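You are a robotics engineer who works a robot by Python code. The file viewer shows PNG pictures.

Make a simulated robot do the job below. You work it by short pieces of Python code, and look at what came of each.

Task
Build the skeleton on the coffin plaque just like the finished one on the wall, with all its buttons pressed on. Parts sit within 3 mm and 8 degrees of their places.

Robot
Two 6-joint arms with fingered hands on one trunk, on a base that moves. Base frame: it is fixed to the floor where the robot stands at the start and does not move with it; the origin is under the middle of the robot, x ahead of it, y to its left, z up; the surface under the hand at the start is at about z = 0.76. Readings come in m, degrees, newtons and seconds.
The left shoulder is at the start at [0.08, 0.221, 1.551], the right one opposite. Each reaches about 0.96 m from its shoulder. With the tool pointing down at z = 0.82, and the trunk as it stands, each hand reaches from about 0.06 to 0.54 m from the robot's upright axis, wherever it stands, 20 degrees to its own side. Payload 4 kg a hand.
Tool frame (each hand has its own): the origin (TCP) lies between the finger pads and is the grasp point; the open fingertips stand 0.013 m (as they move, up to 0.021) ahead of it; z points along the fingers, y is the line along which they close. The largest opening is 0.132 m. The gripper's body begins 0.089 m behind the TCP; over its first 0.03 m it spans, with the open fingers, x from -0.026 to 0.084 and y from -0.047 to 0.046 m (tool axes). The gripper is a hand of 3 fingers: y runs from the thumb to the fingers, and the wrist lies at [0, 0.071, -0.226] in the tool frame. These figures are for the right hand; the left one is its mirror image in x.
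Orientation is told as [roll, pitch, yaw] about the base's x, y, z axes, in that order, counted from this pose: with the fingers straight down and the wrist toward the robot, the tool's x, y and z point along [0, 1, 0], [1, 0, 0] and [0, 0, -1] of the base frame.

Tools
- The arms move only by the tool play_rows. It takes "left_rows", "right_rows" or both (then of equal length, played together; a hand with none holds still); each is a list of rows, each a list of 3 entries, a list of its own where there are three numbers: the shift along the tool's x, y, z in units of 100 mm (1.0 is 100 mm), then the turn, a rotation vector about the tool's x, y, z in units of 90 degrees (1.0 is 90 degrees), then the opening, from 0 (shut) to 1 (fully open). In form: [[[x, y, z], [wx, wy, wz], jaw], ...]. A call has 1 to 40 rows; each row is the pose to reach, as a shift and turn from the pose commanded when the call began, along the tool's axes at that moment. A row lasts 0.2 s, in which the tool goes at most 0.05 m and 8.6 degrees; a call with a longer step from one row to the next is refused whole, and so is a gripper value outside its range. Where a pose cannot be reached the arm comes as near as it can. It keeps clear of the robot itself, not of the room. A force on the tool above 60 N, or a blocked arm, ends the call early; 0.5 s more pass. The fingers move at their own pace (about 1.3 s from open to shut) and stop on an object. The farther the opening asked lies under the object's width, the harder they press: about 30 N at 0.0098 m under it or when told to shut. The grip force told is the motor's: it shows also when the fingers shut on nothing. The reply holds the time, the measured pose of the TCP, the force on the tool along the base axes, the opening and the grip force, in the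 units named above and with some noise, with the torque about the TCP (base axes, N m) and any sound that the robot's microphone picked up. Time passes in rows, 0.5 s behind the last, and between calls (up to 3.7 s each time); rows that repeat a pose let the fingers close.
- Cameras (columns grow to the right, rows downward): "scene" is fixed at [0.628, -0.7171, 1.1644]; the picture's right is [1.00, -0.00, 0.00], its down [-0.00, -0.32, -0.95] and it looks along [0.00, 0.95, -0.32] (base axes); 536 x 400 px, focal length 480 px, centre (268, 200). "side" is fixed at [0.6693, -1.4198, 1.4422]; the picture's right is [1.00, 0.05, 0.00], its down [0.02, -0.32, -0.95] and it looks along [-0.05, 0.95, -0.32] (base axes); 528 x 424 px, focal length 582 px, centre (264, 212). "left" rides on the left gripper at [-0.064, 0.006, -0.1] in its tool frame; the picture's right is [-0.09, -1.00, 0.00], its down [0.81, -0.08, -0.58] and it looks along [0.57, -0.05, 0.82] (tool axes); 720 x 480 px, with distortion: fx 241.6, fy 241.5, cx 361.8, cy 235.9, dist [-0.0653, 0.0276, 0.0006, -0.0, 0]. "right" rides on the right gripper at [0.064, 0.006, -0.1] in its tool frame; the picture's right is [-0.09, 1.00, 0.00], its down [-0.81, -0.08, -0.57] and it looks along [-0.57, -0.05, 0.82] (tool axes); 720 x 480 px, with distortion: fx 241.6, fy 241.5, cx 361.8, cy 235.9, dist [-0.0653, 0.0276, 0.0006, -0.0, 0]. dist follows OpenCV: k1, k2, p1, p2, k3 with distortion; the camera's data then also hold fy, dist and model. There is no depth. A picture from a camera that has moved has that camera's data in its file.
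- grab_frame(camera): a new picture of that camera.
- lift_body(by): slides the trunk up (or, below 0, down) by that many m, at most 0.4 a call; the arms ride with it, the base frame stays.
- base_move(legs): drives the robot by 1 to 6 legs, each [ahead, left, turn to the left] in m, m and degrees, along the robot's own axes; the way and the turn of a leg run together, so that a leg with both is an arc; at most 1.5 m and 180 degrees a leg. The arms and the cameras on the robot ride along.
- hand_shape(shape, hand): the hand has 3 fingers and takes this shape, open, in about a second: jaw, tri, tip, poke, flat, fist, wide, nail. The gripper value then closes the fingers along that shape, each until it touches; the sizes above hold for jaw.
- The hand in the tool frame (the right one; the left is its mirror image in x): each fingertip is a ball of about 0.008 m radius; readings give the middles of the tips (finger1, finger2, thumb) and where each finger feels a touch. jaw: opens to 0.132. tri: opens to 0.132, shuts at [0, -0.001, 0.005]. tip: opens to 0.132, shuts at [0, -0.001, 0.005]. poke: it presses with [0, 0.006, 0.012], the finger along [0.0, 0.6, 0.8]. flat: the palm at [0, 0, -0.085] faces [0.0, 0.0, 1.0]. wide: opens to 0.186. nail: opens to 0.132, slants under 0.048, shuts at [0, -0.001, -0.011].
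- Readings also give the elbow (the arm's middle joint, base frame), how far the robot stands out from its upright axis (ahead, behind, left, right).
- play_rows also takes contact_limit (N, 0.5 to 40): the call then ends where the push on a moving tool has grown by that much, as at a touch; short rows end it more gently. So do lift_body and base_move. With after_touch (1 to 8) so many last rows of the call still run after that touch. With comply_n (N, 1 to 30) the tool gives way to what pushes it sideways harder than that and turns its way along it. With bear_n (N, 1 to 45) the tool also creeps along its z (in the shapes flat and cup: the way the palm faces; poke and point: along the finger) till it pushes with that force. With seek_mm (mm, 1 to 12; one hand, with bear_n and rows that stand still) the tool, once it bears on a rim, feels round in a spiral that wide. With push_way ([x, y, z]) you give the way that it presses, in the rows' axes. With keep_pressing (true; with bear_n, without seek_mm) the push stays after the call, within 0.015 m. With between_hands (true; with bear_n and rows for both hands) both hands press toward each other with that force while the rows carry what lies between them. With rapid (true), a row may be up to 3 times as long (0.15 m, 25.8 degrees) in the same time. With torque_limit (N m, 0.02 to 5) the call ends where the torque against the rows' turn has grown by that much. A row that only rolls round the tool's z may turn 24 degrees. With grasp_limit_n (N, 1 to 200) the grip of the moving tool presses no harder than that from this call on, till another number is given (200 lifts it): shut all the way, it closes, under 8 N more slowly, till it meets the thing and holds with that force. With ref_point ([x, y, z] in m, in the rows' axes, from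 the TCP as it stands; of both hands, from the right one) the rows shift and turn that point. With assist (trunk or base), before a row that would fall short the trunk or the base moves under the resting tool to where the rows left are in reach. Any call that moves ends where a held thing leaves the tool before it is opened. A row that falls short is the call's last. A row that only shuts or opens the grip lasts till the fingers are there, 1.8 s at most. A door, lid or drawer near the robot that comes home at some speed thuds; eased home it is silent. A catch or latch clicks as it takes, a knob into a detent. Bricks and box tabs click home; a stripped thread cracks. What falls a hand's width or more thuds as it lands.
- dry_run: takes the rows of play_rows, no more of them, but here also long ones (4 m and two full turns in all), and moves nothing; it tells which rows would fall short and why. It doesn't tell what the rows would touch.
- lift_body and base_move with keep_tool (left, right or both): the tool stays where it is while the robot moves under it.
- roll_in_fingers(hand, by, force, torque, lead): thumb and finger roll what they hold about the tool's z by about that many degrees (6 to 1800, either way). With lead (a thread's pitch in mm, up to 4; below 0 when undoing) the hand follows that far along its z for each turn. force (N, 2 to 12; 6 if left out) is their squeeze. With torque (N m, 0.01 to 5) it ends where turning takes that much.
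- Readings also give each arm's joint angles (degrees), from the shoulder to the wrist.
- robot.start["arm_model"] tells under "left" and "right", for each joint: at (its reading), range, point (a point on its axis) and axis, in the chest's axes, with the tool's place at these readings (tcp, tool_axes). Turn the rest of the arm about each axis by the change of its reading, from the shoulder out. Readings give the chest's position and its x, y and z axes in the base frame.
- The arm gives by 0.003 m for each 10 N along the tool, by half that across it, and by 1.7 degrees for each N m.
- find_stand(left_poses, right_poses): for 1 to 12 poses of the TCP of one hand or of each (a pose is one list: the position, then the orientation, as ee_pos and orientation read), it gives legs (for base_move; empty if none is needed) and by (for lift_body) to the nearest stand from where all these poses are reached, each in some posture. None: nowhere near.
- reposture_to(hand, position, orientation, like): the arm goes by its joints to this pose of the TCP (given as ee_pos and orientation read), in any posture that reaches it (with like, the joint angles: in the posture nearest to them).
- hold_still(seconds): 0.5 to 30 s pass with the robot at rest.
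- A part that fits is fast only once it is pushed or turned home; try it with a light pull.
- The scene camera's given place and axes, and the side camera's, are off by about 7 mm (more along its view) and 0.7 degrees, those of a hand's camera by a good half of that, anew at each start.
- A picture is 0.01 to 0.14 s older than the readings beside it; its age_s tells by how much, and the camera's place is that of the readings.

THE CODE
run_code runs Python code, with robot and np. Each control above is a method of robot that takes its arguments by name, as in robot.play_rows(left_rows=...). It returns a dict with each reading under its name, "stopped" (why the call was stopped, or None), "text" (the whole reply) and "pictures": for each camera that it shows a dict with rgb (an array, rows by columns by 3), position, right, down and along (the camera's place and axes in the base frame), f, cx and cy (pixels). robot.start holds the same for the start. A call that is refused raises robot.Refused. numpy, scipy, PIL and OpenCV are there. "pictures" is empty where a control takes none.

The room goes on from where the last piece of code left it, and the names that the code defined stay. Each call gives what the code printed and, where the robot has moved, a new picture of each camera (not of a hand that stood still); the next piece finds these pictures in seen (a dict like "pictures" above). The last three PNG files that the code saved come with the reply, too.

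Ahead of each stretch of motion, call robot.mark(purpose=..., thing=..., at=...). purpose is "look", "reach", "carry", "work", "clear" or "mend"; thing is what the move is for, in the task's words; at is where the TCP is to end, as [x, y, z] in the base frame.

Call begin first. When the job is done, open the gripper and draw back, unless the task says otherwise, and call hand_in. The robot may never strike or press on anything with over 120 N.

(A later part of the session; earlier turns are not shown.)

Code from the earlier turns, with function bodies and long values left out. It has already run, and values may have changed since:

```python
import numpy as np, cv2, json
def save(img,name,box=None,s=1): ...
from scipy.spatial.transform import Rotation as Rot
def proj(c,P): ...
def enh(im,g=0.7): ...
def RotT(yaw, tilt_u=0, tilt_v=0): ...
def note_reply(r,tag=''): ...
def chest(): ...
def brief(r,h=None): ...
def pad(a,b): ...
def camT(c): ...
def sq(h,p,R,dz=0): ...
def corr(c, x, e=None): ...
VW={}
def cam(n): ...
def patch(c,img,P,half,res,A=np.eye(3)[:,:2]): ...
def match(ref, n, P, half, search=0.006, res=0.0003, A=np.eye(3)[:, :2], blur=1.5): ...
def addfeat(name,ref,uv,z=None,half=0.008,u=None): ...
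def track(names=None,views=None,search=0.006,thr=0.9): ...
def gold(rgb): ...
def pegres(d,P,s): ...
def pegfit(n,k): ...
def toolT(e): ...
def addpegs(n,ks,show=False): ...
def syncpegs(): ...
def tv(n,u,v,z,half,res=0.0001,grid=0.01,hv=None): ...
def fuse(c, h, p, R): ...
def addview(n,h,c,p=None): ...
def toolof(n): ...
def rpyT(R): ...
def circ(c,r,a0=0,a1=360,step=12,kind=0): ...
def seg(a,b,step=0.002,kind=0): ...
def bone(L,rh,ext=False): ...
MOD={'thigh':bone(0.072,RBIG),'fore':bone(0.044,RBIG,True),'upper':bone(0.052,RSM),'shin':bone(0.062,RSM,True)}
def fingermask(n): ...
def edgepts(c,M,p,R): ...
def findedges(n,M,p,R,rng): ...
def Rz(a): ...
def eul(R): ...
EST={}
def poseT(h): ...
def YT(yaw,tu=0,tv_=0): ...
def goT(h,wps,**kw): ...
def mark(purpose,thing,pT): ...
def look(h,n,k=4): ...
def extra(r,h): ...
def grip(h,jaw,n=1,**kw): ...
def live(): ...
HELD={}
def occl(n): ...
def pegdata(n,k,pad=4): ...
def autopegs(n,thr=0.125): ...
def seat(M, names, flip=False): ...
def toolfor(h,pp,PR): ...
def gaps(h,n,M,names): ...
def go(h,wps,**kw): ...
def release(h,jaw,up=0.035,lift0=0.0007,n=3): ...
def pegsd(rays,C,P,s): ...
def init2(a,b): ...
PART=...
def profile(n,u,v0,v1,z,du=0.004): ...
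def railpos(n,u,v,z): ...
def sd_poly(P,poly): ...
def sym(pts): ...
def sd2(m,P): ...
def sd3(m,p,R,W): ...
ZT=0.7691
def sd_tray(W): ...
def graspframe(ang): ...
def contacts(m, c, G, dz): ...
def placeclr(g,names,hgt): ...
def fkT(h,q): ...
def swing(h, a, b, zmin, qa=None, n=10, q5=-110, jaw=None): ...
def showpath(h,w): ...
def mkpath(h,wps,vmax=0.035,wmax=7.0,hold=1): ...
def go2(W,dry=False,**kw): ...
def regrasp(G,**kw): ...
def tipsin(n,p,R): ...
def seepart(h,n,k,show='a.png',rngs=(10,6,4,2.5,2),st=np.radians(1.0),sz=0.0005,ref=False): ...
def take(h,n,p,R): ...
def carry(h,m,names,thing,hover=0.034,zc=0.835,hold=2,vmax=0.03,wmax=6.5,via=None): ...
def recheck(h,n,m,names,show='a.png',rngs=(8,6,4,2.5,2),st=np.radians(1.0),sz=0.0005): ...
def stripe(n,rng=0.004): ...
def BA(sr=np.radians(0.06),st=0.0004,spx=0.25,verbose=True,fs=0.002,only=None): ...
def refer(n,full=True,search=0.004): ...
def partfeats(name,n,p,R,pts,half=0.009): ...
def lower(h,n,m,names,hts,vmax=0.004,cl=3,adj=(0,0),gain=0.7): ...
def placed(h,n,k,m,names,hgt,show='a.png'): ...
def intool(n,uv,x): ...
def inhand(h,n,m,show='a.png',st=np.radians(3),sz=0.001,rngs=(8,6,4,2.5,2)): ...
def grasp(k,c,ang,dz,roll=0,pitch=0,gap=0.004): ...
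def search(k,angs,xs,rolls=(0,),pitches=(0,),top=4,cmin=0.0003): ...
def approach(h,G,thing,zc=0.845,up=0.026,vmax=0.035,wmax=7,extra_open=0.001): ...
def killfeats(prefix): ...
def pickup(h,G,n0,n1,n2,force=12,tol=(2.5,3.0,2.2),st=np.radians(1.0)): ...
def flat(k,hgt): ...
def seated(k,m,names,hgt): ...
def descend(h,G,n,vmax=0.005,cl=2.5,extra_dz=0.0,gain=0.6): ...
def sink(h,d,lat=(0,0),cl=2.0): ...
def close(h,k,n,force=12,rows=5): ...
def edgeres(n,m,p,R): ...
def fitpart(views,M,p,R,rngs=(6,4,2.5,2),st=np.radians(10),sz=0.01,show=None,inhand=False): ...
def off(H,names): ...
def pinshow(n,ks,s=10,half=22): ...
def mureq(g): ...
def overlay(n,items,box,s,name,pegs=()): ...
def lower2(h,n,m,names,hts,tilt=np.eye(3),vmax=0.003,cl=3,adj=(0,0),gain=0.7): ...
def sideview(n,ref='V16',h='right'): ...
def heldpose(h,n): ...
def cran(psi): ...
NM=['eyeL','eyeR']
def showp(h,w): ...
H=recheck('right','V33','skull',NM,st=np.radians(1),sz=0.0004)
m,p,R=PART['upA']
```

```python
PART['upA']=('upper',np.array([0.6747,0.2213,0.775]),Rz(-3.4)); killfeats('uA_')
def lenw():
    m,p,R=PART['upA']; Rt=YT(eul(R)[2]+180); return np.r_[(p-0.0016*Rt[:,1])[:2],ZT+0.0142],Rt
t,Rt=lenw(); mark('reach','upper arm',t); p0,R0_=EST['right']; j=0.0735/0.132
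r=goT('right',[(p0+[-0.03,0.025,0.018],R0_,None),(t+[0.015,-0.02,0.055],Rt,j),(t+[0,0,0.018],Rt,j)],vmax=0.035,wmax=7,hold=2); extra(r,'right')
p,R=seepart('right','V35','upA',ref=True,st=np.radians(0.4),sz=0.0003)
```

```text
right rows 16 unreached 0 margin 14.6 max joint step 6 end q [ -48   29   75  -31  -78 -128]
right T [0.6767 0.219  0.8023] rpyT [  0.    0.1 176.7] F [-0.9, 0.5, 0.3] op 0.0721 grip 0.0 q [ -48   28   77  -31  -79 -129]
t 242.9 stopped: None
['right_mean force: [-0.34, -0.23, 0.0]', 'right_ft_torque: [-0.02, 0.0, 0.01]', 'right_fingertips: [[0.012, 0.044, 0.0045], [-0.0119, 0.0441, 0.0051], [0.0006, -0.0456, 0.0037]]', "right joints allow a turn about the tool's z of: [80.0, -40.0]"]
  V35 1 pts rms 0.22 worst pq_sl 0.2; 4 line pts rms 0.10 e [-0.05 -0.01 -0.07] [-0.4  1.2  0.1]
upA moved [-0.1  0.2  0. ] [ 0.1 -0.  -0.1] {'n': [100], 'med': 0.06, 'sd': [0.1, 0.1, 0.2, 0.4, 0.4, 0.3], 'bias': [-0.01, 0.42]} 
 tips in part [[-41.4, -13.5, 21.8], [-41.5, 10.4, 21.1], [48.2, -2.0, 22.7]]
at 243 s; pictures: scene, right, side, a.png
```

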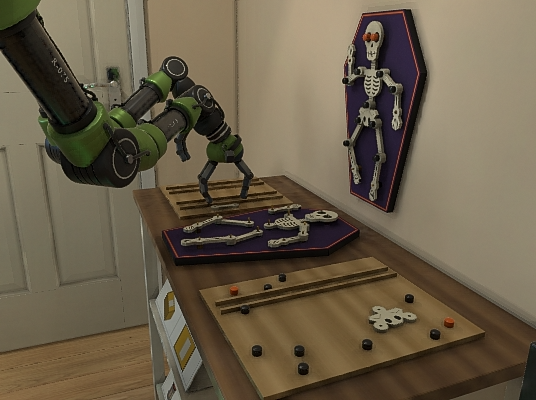

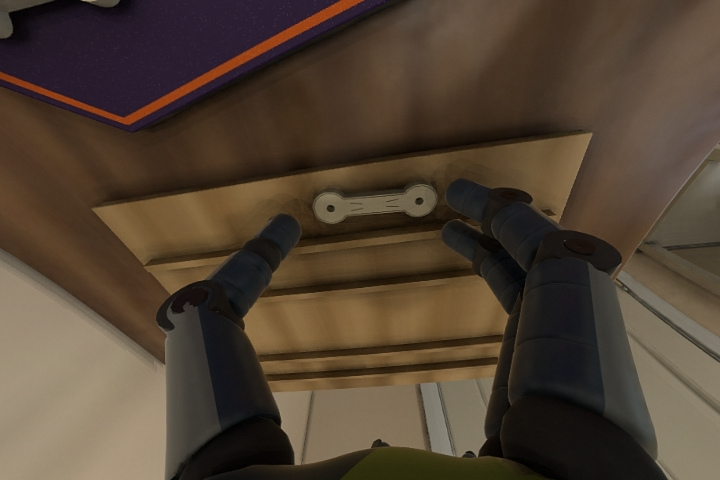

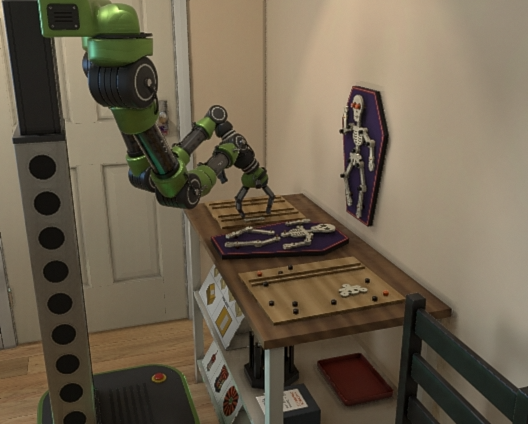

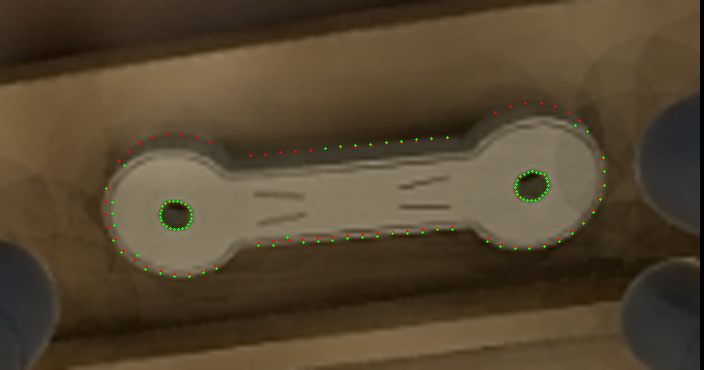

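```python
PART['upA']=('upper',p,Rz(eul(R)[2])); t,Rt=lenw(); e=t-EST['right'][0]; print(np.round(e*1e3,1)); t=t-0.25*np.r_[e[:2],0]
r=goT('right',[(t+[0,0,0.007],Rt,None),(t+[0,0,0.0003],Rt,None)],vmax=0.004,wmax=2,contact_limit=3,hold=1); extra(r,'right')
p,R=seepart('right','V36','upA',st=np.radians(0.3),sz=0.0003)
```

```text
[ -0.9   1.6 -18.1]
right rows 8 unreached 0 margin 36.7 max joint step 1 end q [ -48   28   73  -31  -76 -127]
right T [0.6777 0.2224 0.7827] rpyT [  0.    0.  176.7] F [0.5, -0.5, -0.3] op 0.0722 grip 0.1 q [ -49   28   74  -32  -76 -127]
t 244.7 stopped: None
['right_ft_torque: [-0.05, 0.0, 0.0]', 'right_fingertips: [[0.012, 0.044, 0.0045], [-0.0119, 0.0441, 0.0051], [0.0006, -0.0456, 0.0037]]', "right joints allow a turn about the tool's z of: [110.0, -40.0]"]
upA moved [-0.1 -0.2  0.1] [0.1 0.  0.1] {'n': [103], 'med': 0.09, 'sd': [0.1, 0.1, 0.2, 0.3, 0.3, 0.2], 'bias': [-0.05, 0.46]} 
 tips in part [[-41.6, -11.1, 3.4], [-41.7, 12.8, 2.8], [48.0, 0.2, 4.4]]
at 245 s; pictures: scene, right, side, a.png
```

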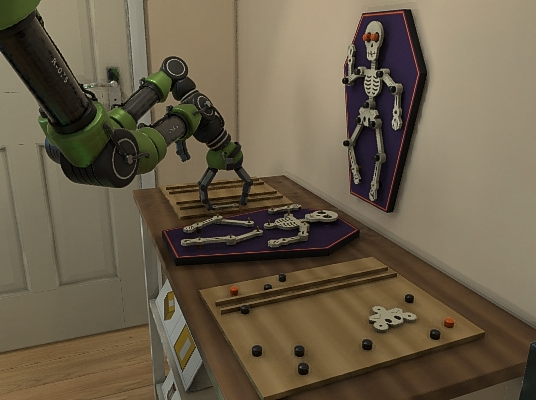

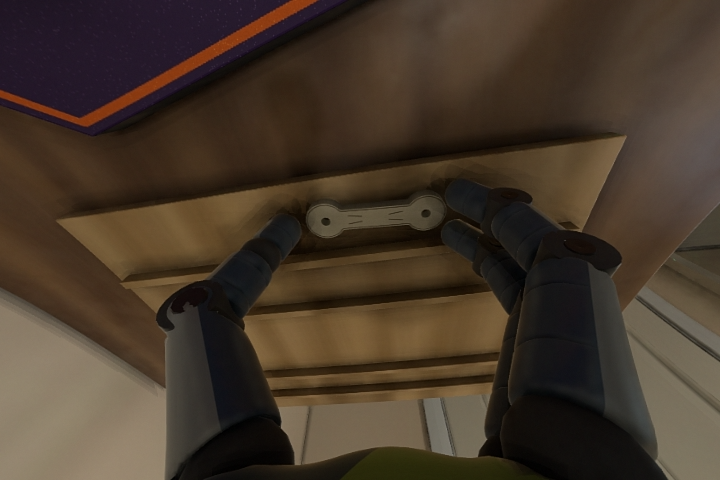

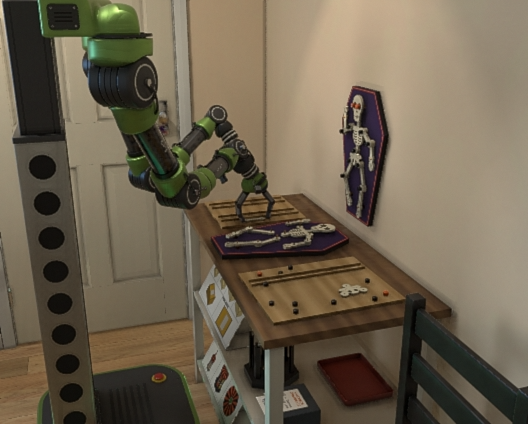

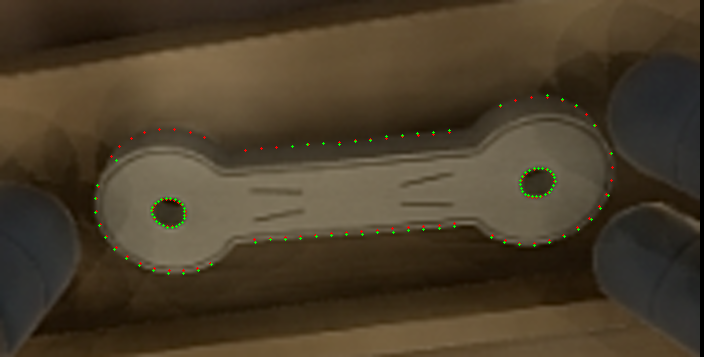

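```python
PART['upA']=('upper',p,R)
r=grip('right',0.0,5,grasp_limit_n=5)
mark('carry','upper arm',np.array([0.769,0.089,0.807]))
p0,R0_=EST['right']
r=goT('right',[(p0+[0,0,0.0045],R0_,0.0)],vmax=0.0015,hold=1,grasp_limit_n=5); extra(r,'right')
p,R=seepart('right','V37','upA',st=np.radians(3),sz=0.002); take('right','V37',p,R); print(np.round(p,4),eul(R))
```

```text
right T [0.6767 0.2232 0.7869] rpyT [ -0.3   0.1 176.7] F [-0.9, -0.6, 6.7] op 0.0514 grip 5.2 q [ -49   28   74  -31  -76 -127]
t 246.7 stopped: None
['right_mean force: [0.0, -0.33, 2.95]', 'right_ft_torque: [0.04, -0.15, 0.0]', 'right_fingertips: [[0.0117, 0.034, 0.0052], [-0.0119, 0.0354, 0.0056], [0.0004, -0.0332, 0.0041]]', 'right_touch: [[0.008, 0.034, 0.013], [-0.0065, 0.0335, 0.0133], [-0.0002, -0.0329, 0.0122]]', "right joints allow a turn about the tool's z of: [110.0, -40.0]"]
right rows 6 unreached 0 margin 38.7 max joint step 2 end q [ -48   29   73  -32  -76 -127]
right T [0.6764 0.2226 0.7874] rpyT [ -0.2  -0.3 176.6] F [-0.9, 0.5, -1.2] op 0.0502 grip 5.2 q [ -48   28   74  -31  -77 -128]
t 248.0 stopped: None
['right_ft_torque: [0.0, 0.01, -0.02]', 'right_fingertips: [[0.0115, 0.0335, 0.0054], [-0.0119, 0.0334, 0.0051], [-0.0006, -0.034, 0.0044]]', 'right_touch: [[0.0069, 0.0338, 0.0147], [-0.007, 0.0331, 0.0142], [0.0015, -0.0359, 0.0141]]', "right joints allow a turn about the tool's z of: [110.0, -40.0]"]
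upA moved [ 0.5 -0.1  0.2] [ 2.7  0.4 -1.1] {'n': [77], 'med': 0.08, 'sd': [0.2, 0.3, 0.4, 1.6, 2.0, 1.1], 'bias': [0.02, 0.27]} 
 tips in part [[-33.2, -11.0, 7.0], [-33.6, 12.4, 6.2], [34.0, 2.5, 7.5]]
[0.675  0.2213 0.7753] [ 2.8  0.4 -4.5]
at 248 s; pictures: scene, right, side, a.png
```

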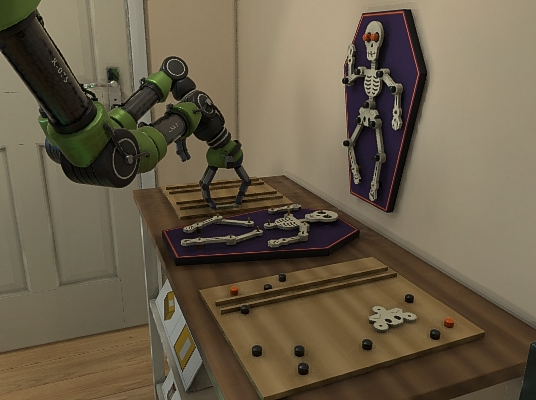

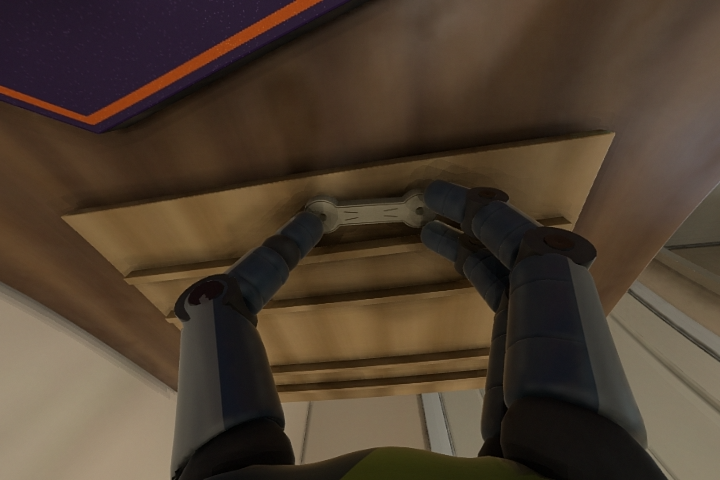

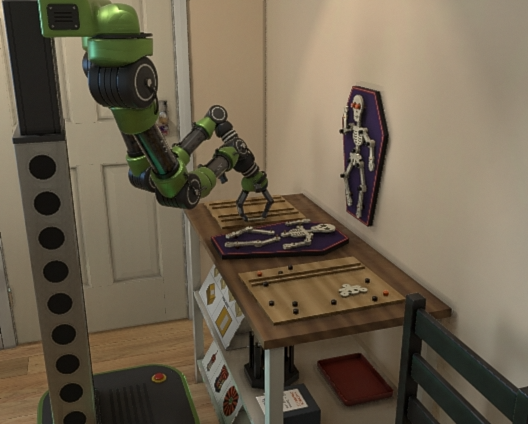

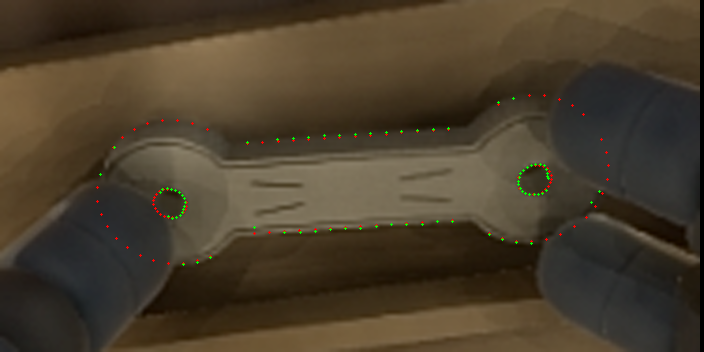

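```python
p0,R0_=EST['right']
r=goT('right',[(p0+[0,-0.001,0.012],R0_,0.0)],vmax=0.005,hold=1,grasp_limit_n=5); extra(r,'right')
inhand('right','V38','upper',st=np.radians(3),sz=0.002); pp,PP=heldpose('right','V38'); print(np.round(pp,4),eul(PP))
```

```text
right rows 6 unreached 0 margin 36.8 max joint step 1 end q [ -48   28   75  -31  -78 -128]
right T [0.6768 0.2199 0.7994] rpyT [ -0.2  -0.3 176.6] F [0.5, 1.0, 0.1] op 0.05 grip 4.9 q [ -48   28   76  -31  -78 -129]
t 249.3 stopped: None
['right_ft_torque: [-0.01, 0.04, 0.01]', 'right_fingertips: [[0.0122, 0.0326, 0.0049], [-0.0119, 0.0334, 0.0051], [-0.0006, -0.034, 0.0044]]', 'right_touch: [[0.0064, 0.0338, 0.0141], [-0.0076, 0.0328, 0.0134], [0.0009, -0.0371, 0.0141]]', "right joints allow a turn about the tool's z of: [80.0, -40.0]"]
in hand moved [-0.1 -0.4  0.2] [-0.3 -0.4 -0.6] {'n': [89], 'med': 0.08, 'sd': [0.2, 0.2, 0.4, 1.5, 1.9, 1.0], 'bias': [0.08, 0.27]}
 tips in part [[-32.5, -12.2, 7.9], [-34.1, 11.9, 6.7], [33.6, 2.6, 7.4]]
[0.6766 0.2197 0.7865] [ 2.4 -0.  -5.1]
at 249 s; pictures: scene, right, side, a.png
```

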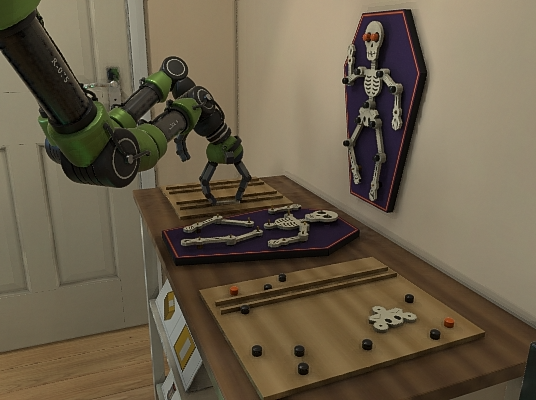

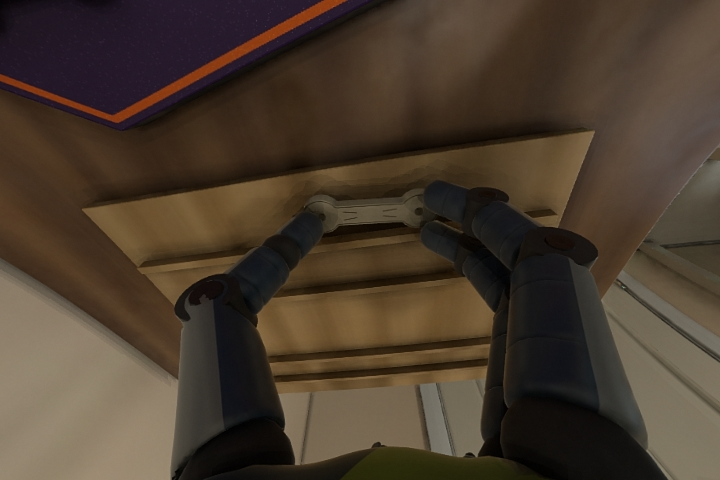

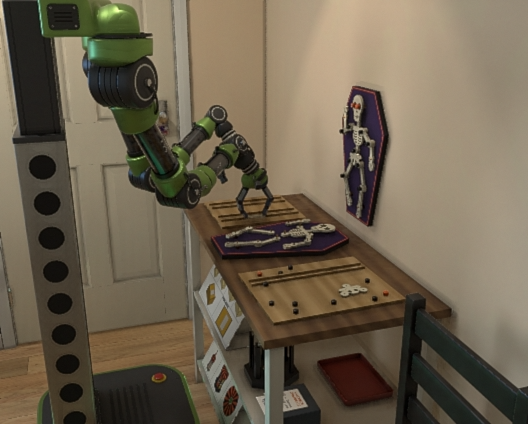

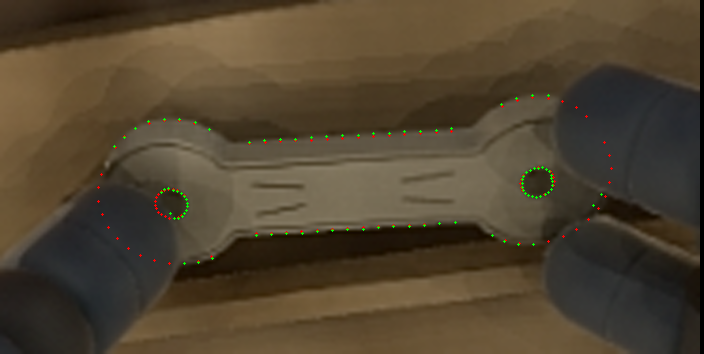

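```python
del PART['upA']; NM=['elL','shL']
ph,Rh=HELD['right']; HELD['right']=(ph,Rh@Rot.from_euler('x',-2.0,degrees=True).as_matrix())
carry('right','upper',NM,'upper arm',hover=0.031,zc=0.842,vmax=0.025,wmax=5)
H=recheck('right','V39','upper',NM,st=np.radians(1),sz=0.0006); print(off(H,NM))
pinshow('V39',['shR','waist','hipL','elL','shL'],s=6)
```

```text
to [0.7696 0.0894 0.827 ] [  0.3  -0.3 116.5] [-34, 39, 63, -41, -104, -91] m11 [-34, 38, 58, -40, -100, -88] m15
right rows 19 unreached 0 margin 8.6 max joint step 3 end q [ -34   39   63  -41 -104  -91]
right T [0.7683 0.0885 0.8275] rpyT [  0.3  -0.1 116.3] F [-1.2, 0.8, 0.2] op 0.0499 grip 4.7 q [ -34   38   65  -41 -105  -92]
t 253.5 stopped: None
['right_mean force: [0.19, -0.14, 0.04]', 'right_ft_torque: [0.01, 0.04, -0.02]', 'right_fingertips: [[0.0122, 0.0326, 0.0049], [-0.0119, 0.0334, 0.0051], [0.0003, -0.0335, 0.0031]]', 'right_touch: [[0.0069, 0.0331, 0.014], [-0.0068, 0.0334, 0.014], [0.0014, -0.0361, 0.0139]]', "right joints allow a turn about the tool's z of: [20.0, -80.0]"]
  V39 6 pts rms 0.19 worst pq_tl 0.3; 12 line pts rms 0.12 e [-0.03  0.05 -0.  ] [0.4 0.7 0.5]
in hand moved [-0.2 -0.1  0. ] [0.  0.1 0.1] {'n': [74], 'med': 0.07, 'sd': [0.2, 0.1, 0.3, 0.9, 0.9, 0.6], 'bias': [0.01, 0.38]}
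part [ -0.2  -0.1 -65.4] hole bottoms minus pegs (mm): [[-0.4, -0.9, 31.4], [-0.6, -0.9, 31.4]]
[[-0.37052768 -0.91859708]
 [-0.56210211 -0.90558489]]
at 253 s; pictures: scene, right, side, a.png, b.png
```

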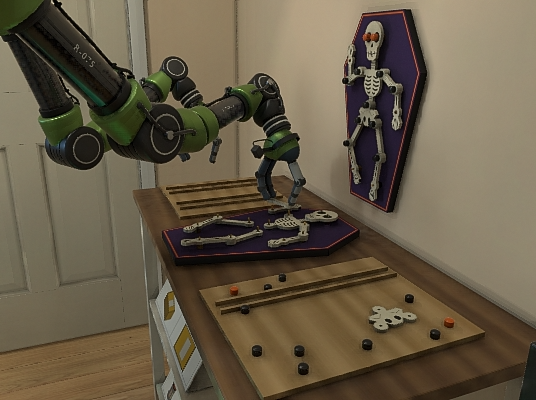

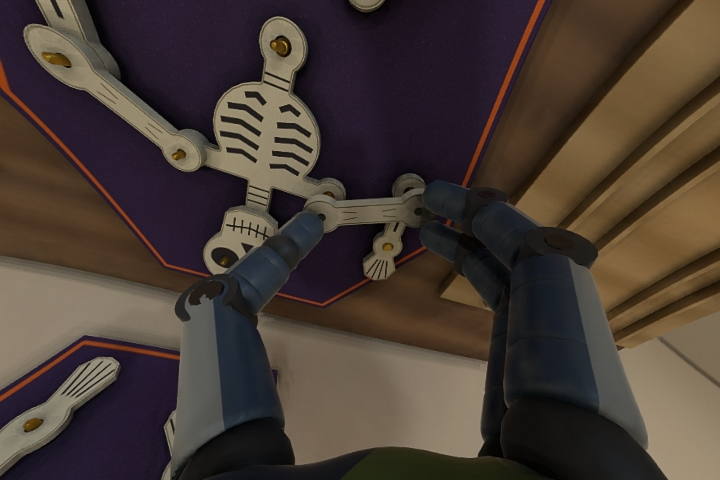

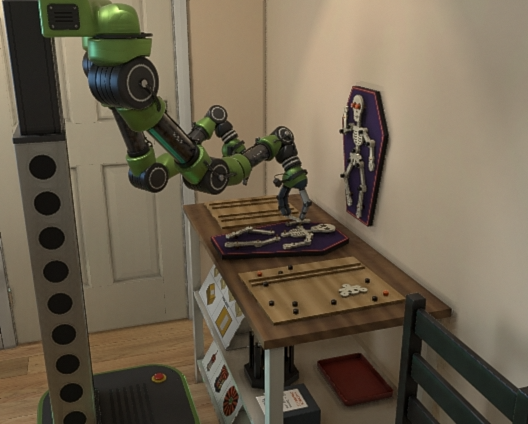

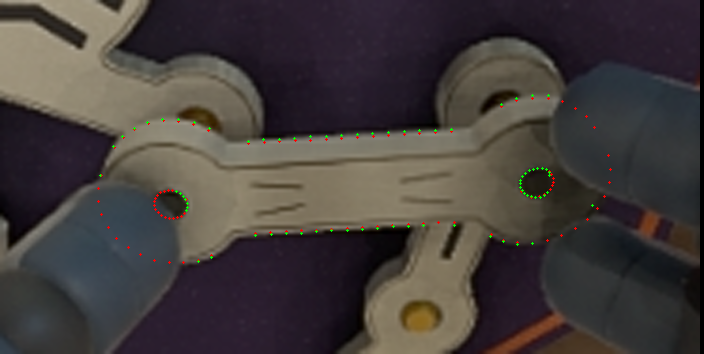

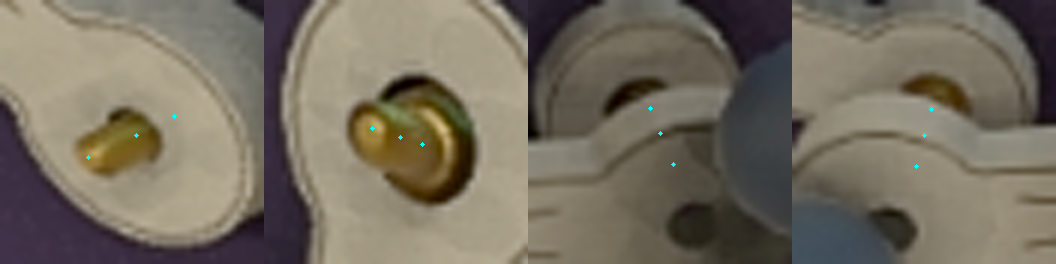

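```python
r=lower2('right','V39','upper',NM,[0.026,0.0195],vmax=0.0025,cl=2.0,gain=0.75)
H=recheck('right','V40','upper',NM,st=np.radians(1),sz=0.0005); print(off(H,NM))
```

```text
right rows 8 unreached 0 margin 10.8 max joint step 2 end q [ -34   38   61  -40 -103  -90]
right T [0.7703 0.0895 0.8173] rpyT [  0.1  -0.4 116.4] F [1.0, -0.1, 0.3] op 0.0499 grip 5.2 q [ -34   37   63  -40 -104  -91]
t 255.2 stopped: None
['right_ft_torque: [0.03, -0.01, -0.01]', 'right_fingertips: [[0.0122, 0.0326, 0.0049], [-0.0119, 0.0334, 0.0051], [-0.0002, -0.0332, 0.0042]]', 'right_touch: [[0.0066, 0.0332, 0.0148], [-0.0072, 0.0326, 0.014], [0.0019, -0.0375, 0.0136]]', "right joints allow a turn about the tool's z of: [20.0, -80.0]"]
  V40 6 pts rms 0.16 worst pq_tl 0.2; 11 line pts rms 0.11 e [ 0.03  0.04 -0.  ] [-0.1  0.3  0.3]
in hand moved [-0.1 -0.1  0. ] [0. 0. 0.] {'n': [76], 'med': 0.07, 'sd': [0.2, 0.1, 0.3, 0.9, 0.9, 0.6], 'bias': [-0.01, 0.34]}
part [  0.1   0.3 -65.4] hole bottoms minus pegs (mm): [[0.3, 0.3, 21.3], [0.1, 0.3, 21.1]]
[[0.30720724 0.27748953]
 [0.12671998 0.30648915]]
at 255 s; pictures: scene, right, side, a.png
```

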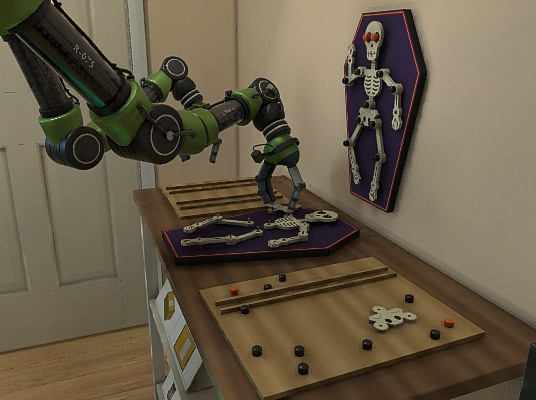

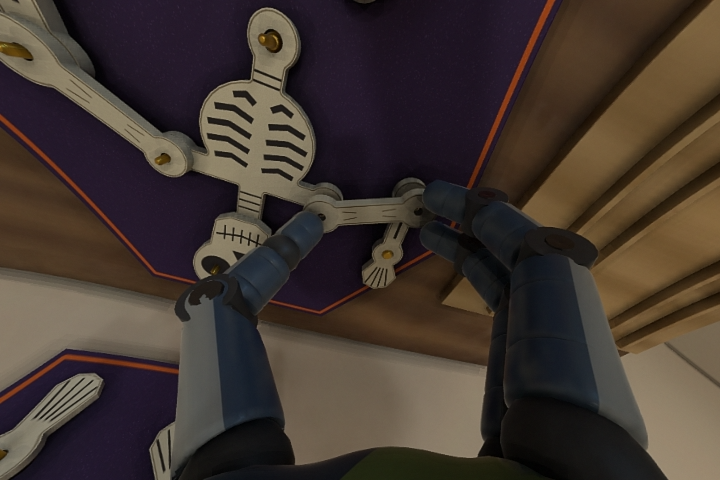

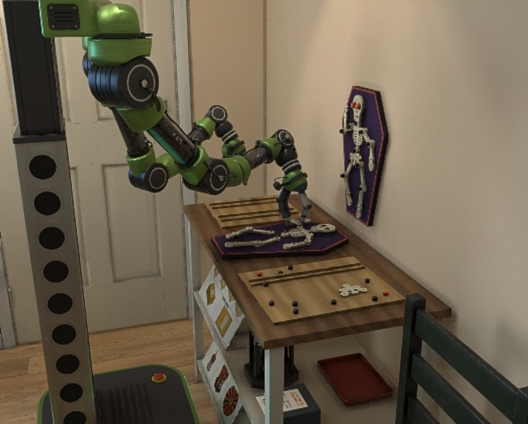

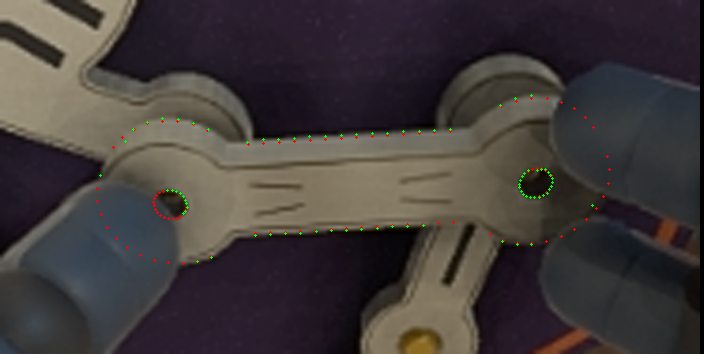

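```python
r=lower2('right','V40','upper',NM,[0.0145],vmax=0.002,cl=1.8,gain=0.5)
H=recheck('right','V41','upper',NM,st=np.radians(1.5),sz=0.0006); print(off(H,NM))
```

```text
right rows 7 unreached 0 margin 12.2 max joint step 2 end q [ -34   38   60  -40 -102  -89]
right T [0.7693 0.0901 0.8107] rpyT [  0.2  -0.4 116.8] F [-0.3, -1.7, 1.4] op 0.0499 grip 4.9 q [ -34   37   62  -40 -102  -90]
t 257.3 stopped: stopped in row 7 (right hand): the force on the tool changed by as much as was asked; the commanded pose now lies on the row's line, as far along as the tool got
['right_ft_torque: [-0.1, -0.03, -0.04]', 'right_fingertips: [[0.0122, 0.0326, 0.0049], [-0.0119, 0.0334, 0.0051], [-0.0002, -0.0332, 0.0042]]', 'right_touch: [[0.0069, 0.0327, 0.0147], [-0.0066, 0.0328, 0.0133], [0.0029, -0.0329, 0.0123]]', "right joints allow a turn about the tool's z of: [30.0, -80.0]", "stopped in row 7 (right hand): the force on the tool changed by as much as was asked; the commanded pose now lies on the row's line, as far along as the tool got"]
  V41 6 pts rms 0.20 worst ribp2 0.3; 12 line pts rms 0.10 e [0.01 0.03 0.01] [-0.4  0.8  0.5]
in hand moved [ 0.1 -0.2 -0.1] [ 0.3 -0.2 -0.5] {'n': [69], 'med': 0.09, 'sd': [0.2, 0.2, 0.4, 1.2, 1.4, 0.8], 'bias': [-0.07, 0.41]}
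part [  0.4  -0.  -65.4] hole bottoms minus pegs (mm): [[0.6, 0.1, 14.5], [0.5, 0.1, 14.5]]
[[0.64017192 0.10628309]
 [0.45852753 0.1441445 ]]
at 257 s; pictures: scene, right, side, a.png
```

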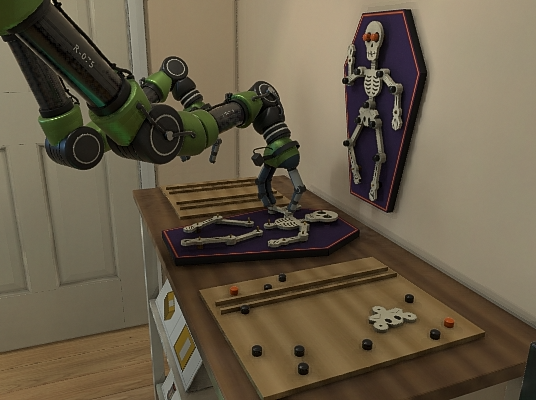

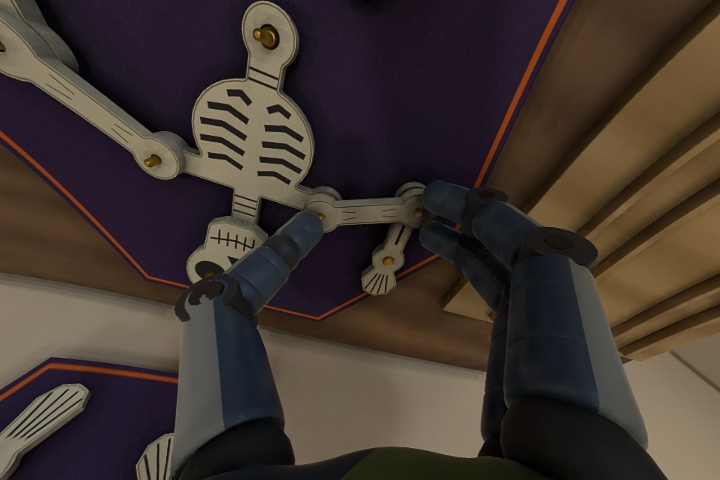

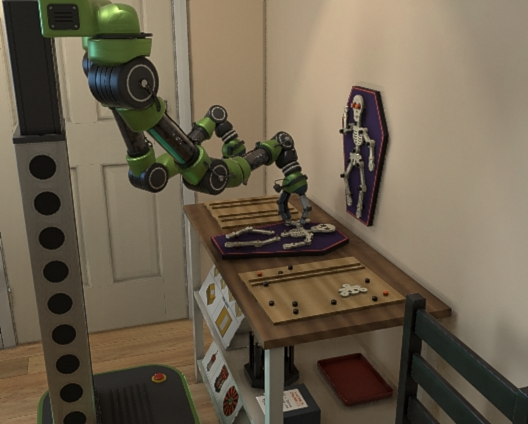

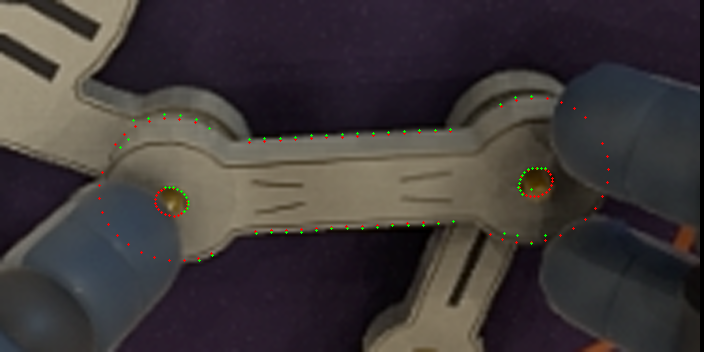

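```python
mark('clear','upper arm',EST['right'][0]+np.array([0,0,0.03]))
release('right',0.49,0.03,lift0=0.001,n=2)
placed('right','V42','upperL','upper',NM,0.0114)
seated('upperL','upper',NM,0.0113)
m,p,R=PART['pelvis']
for vs in (['V3'],['V8'],['V28'],['V1'],['V2']):
    try:
        p1,R1,info=fitpart(vs,MOD[m],p,R,st=np.radians(0.3),sz=0.0002); print(vs,np.round(p1,4),eul(R1),info['n'],info['med'])
    except Exception as e: print(vs,e)
for n in VW:
    u=proj(cam(n),p); d=(p-cam(n)['position'])
    if 30<u[0]<690 and 30<u[1]<450 and d@cam(n)['along']>0 and np.linalg.norm(d)<0.33: print(n,np.round(u),np.round(np.linalg.norm(d),2))
```

```text
right T [0.7711 0.0889 0.8413] rpyT [  0.1  -0.4 116.8] F [0.0, 0.5, 0.7] op 0.0642 grip 0.2 q [ -34   38   66  -41 -106  -93]
t 259.4 stopped: None
['right_ft_torque: [-0.05, -0.03, 0.01]', 'right_fingertips: [[0.0122, 0.0401, 0.0042], [-0.0117, 0.04, 0.0047], [0.0008, -0.0414, 0.0041]]', "right joints allow a turn about the tool's z of: [20.0, -80.0]"]
  V42 7 pts rms 0.26 worst ribp2 0.5; 15 line pts rms 0.07 e [ 0.03 -0.    0.  ] [-0.1  0.4  0.3]
upperL [  0.7  -0.1 -64.6] {'n': [103], 'med': 0.07, 'sd': [0.2, 0.1, 0.4, 1.7, 1.3, 0.6], 'bias': [-0.18, 0.25]} 
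 holes minus pegs [[-0.2, 0.0, 12.0], [0.3, 0.4, 12.1]]
['V3'] [ 0.7536 -0.3777  0.7748] [-0.1  0.2 96.8] [72] 0.09
['V8'] [ 0.7535 -0.3777  0.7748] [-0.   0.2 96.8] [71] 0.09
['V28'] [ 0.7534 -0.3776  0.7748] [ 0.1  0.2 96.7] [73] 0.09
['V1'] [ 0.7538 -0.3775  0.7747] [-0.   0.1 96.8] [56] 0.1
['V2'] [ 0.7535 -0.3775  0.7749] [-0.   0.2 96.7] [111] 0.11
V2 [139. 148.] 0.21
V3 [ 52. 143.] 0.18
V4 [ 33. 140.] 0.17
V5 [ 35. 141.] 0.17
V6 [ 69. 130.] 0.18
V7 [ 51. 151.] 0.18
V8 [56. 99.] 0.19
at 259 s; pictures: scene, right, side, a.png
```

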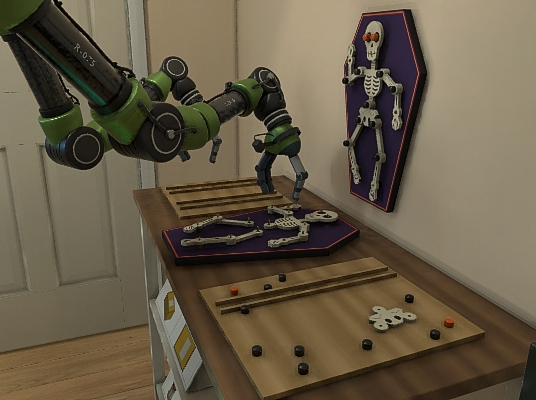

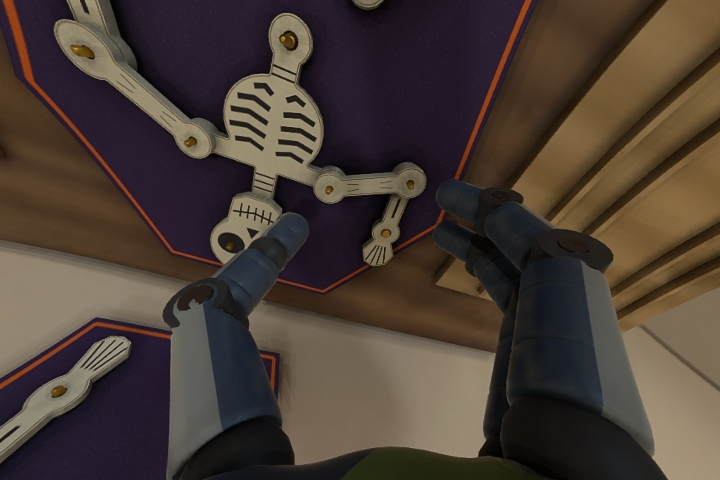

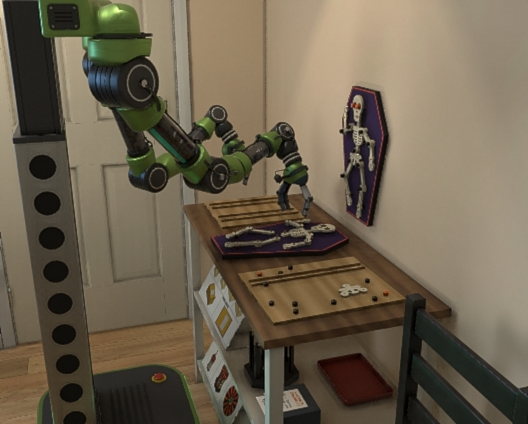

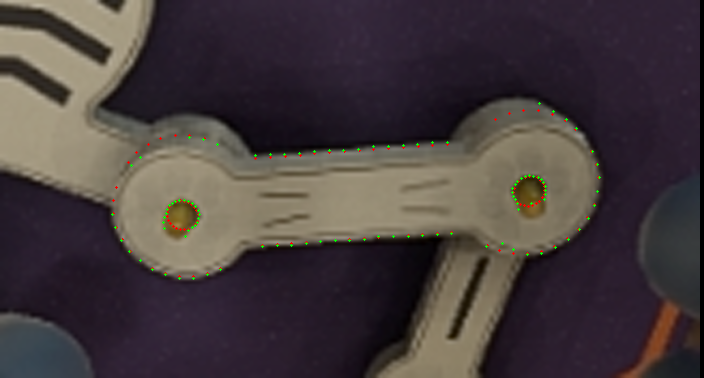

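```python
PART['pelvis']=('pelvis',np.array([0.7535,-0.3776,0.7749]),Rz(96.8))
def partview(n,p,R,half=0.05,res=0.00012,z=0):
    c=cam(n); g=np.arange(-half,half,res); X,Y=np.meshgrid(g+0.015,-g)
    W=p+np.stack([X,Y,np.full_like(X,z)],-1)@R.T; u=proj(c,W.reshape(-1,3)).reshape(X.shape+(2,)).astype(np.float32)
    im=enh(cv2.remap(c['rgb'],u[...,0],u[...,1],cv2.INTER_CUBIC),0.8).copy()
    f=lambda x,y:(int((x-0.015+half)/res),int((half-y)/res))
    for x in np.arange(-0.03,0.061,0.01):
        for y in np.arange(-0.04,0.041,0.01): cv2.drawMarker(im,f(x,y),(0,255,255),0,5,1)
        cv2.putText(im,'%d'%round(x*1e3),(f(x,0)[0]-8,14),0,0.45,(0,255,255),1)
    for y in np.arange(-0.04,0.041,0.01): cv2.putText(im,'%d'%round(y*1e3),(2,f(0,y)[1]+4),0,0.45,(0,255,255),1)
    return im,f,X,Y
m,p,R=PART['pelvis']; im,f,X,Y=partview('V2',p,R)
d=sd2('pelvis',np.stack([X,Y],-1)); im[np.abs(d)<0.00008]=(255,0,0)
im2,_,_,_=partview('V28',p,R); im2[np.abs(d)<0.00008]=(255,0,0)
save(np.hstack([im,im2]),'a.png')
for psi in (60,70,80,135,145,152,158): print(psi,sq('right',np.array([0.7535,-0.365,0.785]),RotT(psi)),'rails',sq('right',np.array([0.72,-0.238,0.795]),RotT(psi)),sq('right',np.array([0.80,-0.238,0.795]),RotT(psi)))
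for psi in (95,105,120,142,180,190): print('place',psi,sq('right',np.array([0.69,0.023,0.80]),RotT(psi)),sq('right',np.array([0.69,0.023,0.83]),RotT(psi)))
```

```text
60 [12, 29, 71, -40, -110, -83] m5 rails [-1, 22, 84, -41, -123, -76] m-8 [-1, 36, 62, -38, -116, -70] m-1
70 [11, 27, 75, -41, -105, -91] m10 rails [-2, 20, 87, -42, -117, -84] m-2 [-2, 34, 65, -40, -111, -79] m4
80 [11, 25, 78, -41, -99, -99] m16 rails [-2, 19, 90, -43, -112, -92] m3 [-2, 32, 69, -41, -106, -88] m9
135 [15, 16, 91, -20, -72, -150] m22 rails [0, 9, 102, -28, -82, -138] m33 [0, 21, 86, -28, -78, -136] m36
145 [17, 15, 92, -13, -70, -161] m11 rails [1, 8, 104, -22, -78, -148] m24 [1, 20, 87, -22, -74, -146] m26
152 [18, 15, 93, -7, -69, -169] m3 rails [2, 7, 105, -17, -76, -155] m17 [2, 19, 88, -18, -72, -153] m19
158 [18, 15, 93, -3, -68, -176] m-4 rails [3, 7, 105, -13, -74, -162] m10 [3, 19, 89, -13, -70, -160] m12
place 95 [-33, 24, 82, -41, -120, -79] m-5 [-33, 25, 86, -43, -123, -83] m-8
place 105 [-33, 22, 85, -42, -115, -87] m0 [-33, 23, 88, -44, -118, -91] m-3
place 120 [-33, 20, 89, -42, -106, -99] m9 [-33, 21, 92, -43, -110, -103] m5
place 142 [-33, 15, 95, -38, -94, -117] m21 [-33, 17, 98, -38, -98, -120] m17
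place 180 [-29, 10, 102, -19, -77, -152] m20 [-29, 12, 105, -19, -81, -154] m18
place 190 [-28, 10, 103, -12, -74, -163] m9 [-28, 11, 106, -12, -79, -164] m8
at 259 s; pictures: a.png
```

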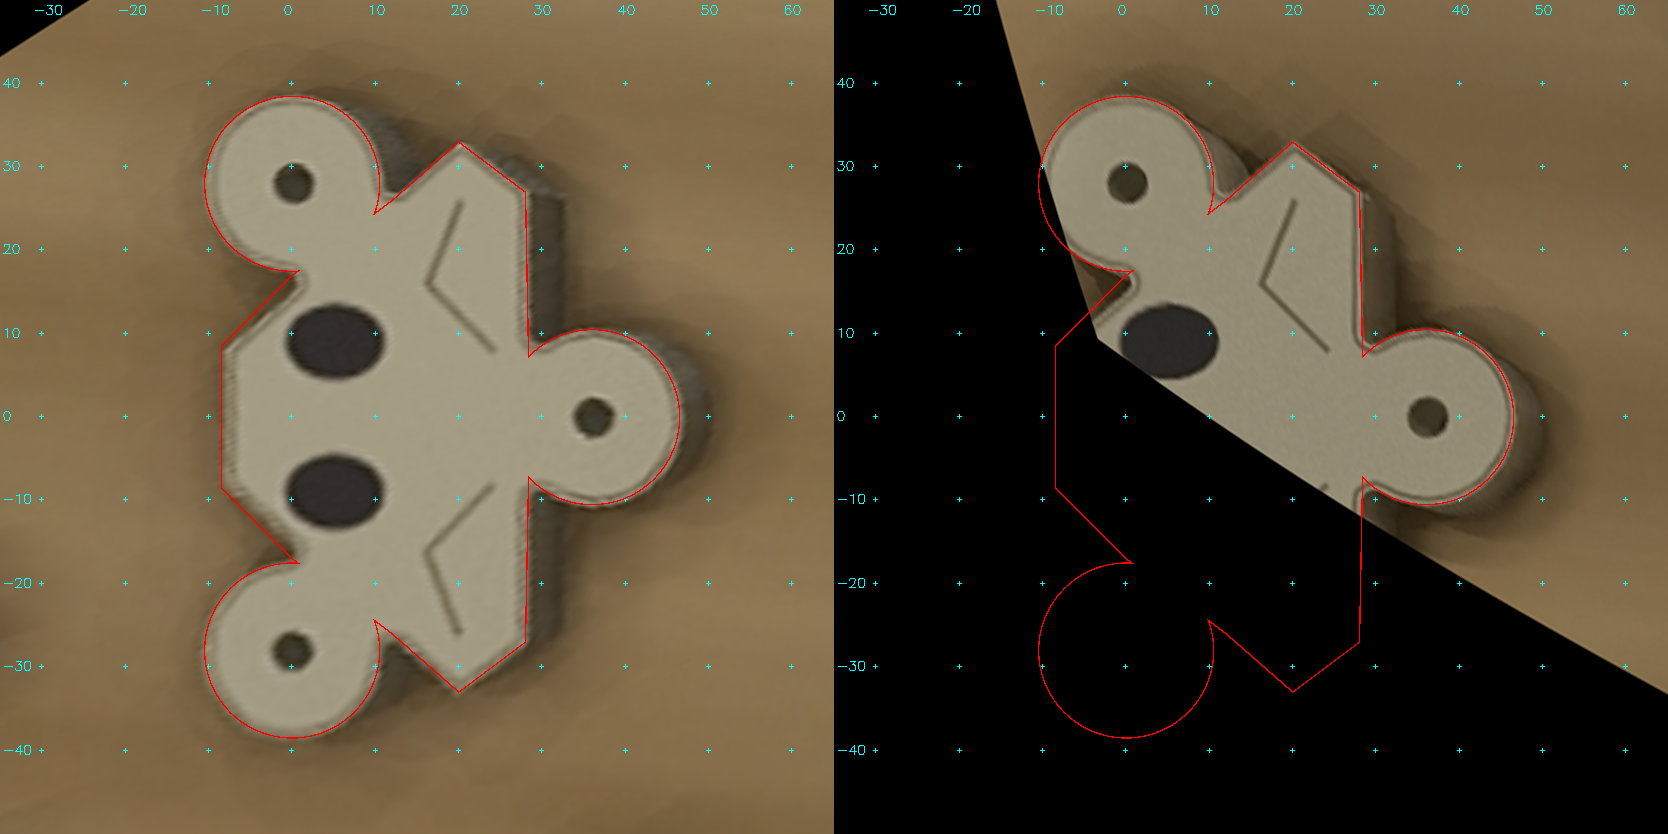

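```python
def nailpose(k,A,B,offs,z):
    # pinch line from A (thumb) to B (fingers) in the part's frame
    m,p,R=PART[k]; A=np.array(A)*1e-3; B=np.array(B)*1e-3; d=R[:2,:2]@(B-A); Rt=YT(np.degrees(np.arctan2(d[1],d[0])))
    return np.r_[p[:2]+R[:2,:2]@(A+B)/2+offs*Rt[:2,1],z],Rt
killfeats('pel_')
t,Rt=nailpose('pelvis',(0,-28),(36,0),-0.0016,ZT+0.0145); mark('reach','pelvis',t)
r=note_reply(robot.lift_body(by=0.05)); brief(r); print(chest()[0]); EST['right']=poseT('right'); EST['left']=poseT('left')
j=0.067/0.132
r=goT('right',[(t+[0.0,0.05,0.07],Rt,j),(t+[0,0,0.019],Rt,j)],vmax=0.042,wmax=7,hold=2); extra(r,'right')
p,R=seepart('right','V43','pelvis',ref=True,st=np.radians(0.4),sz=0.0003)
```

```text
left T [0.6618 0.4217 0.9068] rpyT [  0.3   0.  140. ] F [-0.2, 0.2, -0.1] op 0.0652 grip 0.0 q [  30   12  110   39 -103  125]
right T [0.7719 0.0895 0.8902] rpyT [  0.2  -0.4 116.8] F [0.1, -1.0, 0.5] op 0.0642 grip 0.0 q [ -34   38   66  -41 -106  -93]
t 260.7 stopped: None
[0.1422 0.0871 1.343 ]
right rows 16 unreached 0 margin 10.2 max joint step 6 end q [  14   17   84  -21  -67 -146]
right T [ 0.7658 -0.3572  0.8026] rpyT [  0.3   0.  134.6] F [-0.2, -0.1, 0.2] op 0.0661 grip 0.1 q [  14   17   85  -21  -68 -146]
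t 264.7 stopped: None
['right_mean force: [-0.18, -0.14, 0.05]', 'right_ft_torque: [-0.03, 0.03, 0.02]', 'right_fingertips: [[0.0123, 0.0406, 0.0056], [-0.0113, 0.041, 0.0049], [-0.0001, -0.0423, 0.0043]]', "right joints allow a turn about the tool's z of: [90.0, -20.0]"]
  V43 2 pts rms 0.78 worst tr_c 0.9 e [ 0.06 -0.    0.  ] [ 0.  -0.7  0. ]
pelvis moved [0.3 0.7 0.3] [-0.2 -0.2 -0.2] {'n': [125], 'med': 0.1, 'sd': [0.1, 0.1, 0.2, 0.3, 0.3, 0.1], 'bias': [0.21, 0.26]} 
 tips in part [[42.4, 21.5, 21.2], [57.2, 3.1, 21.7], [-15.4, -39.3, 22.5]]
at 265 s; pictures: scene, right, left, side, a.png
```

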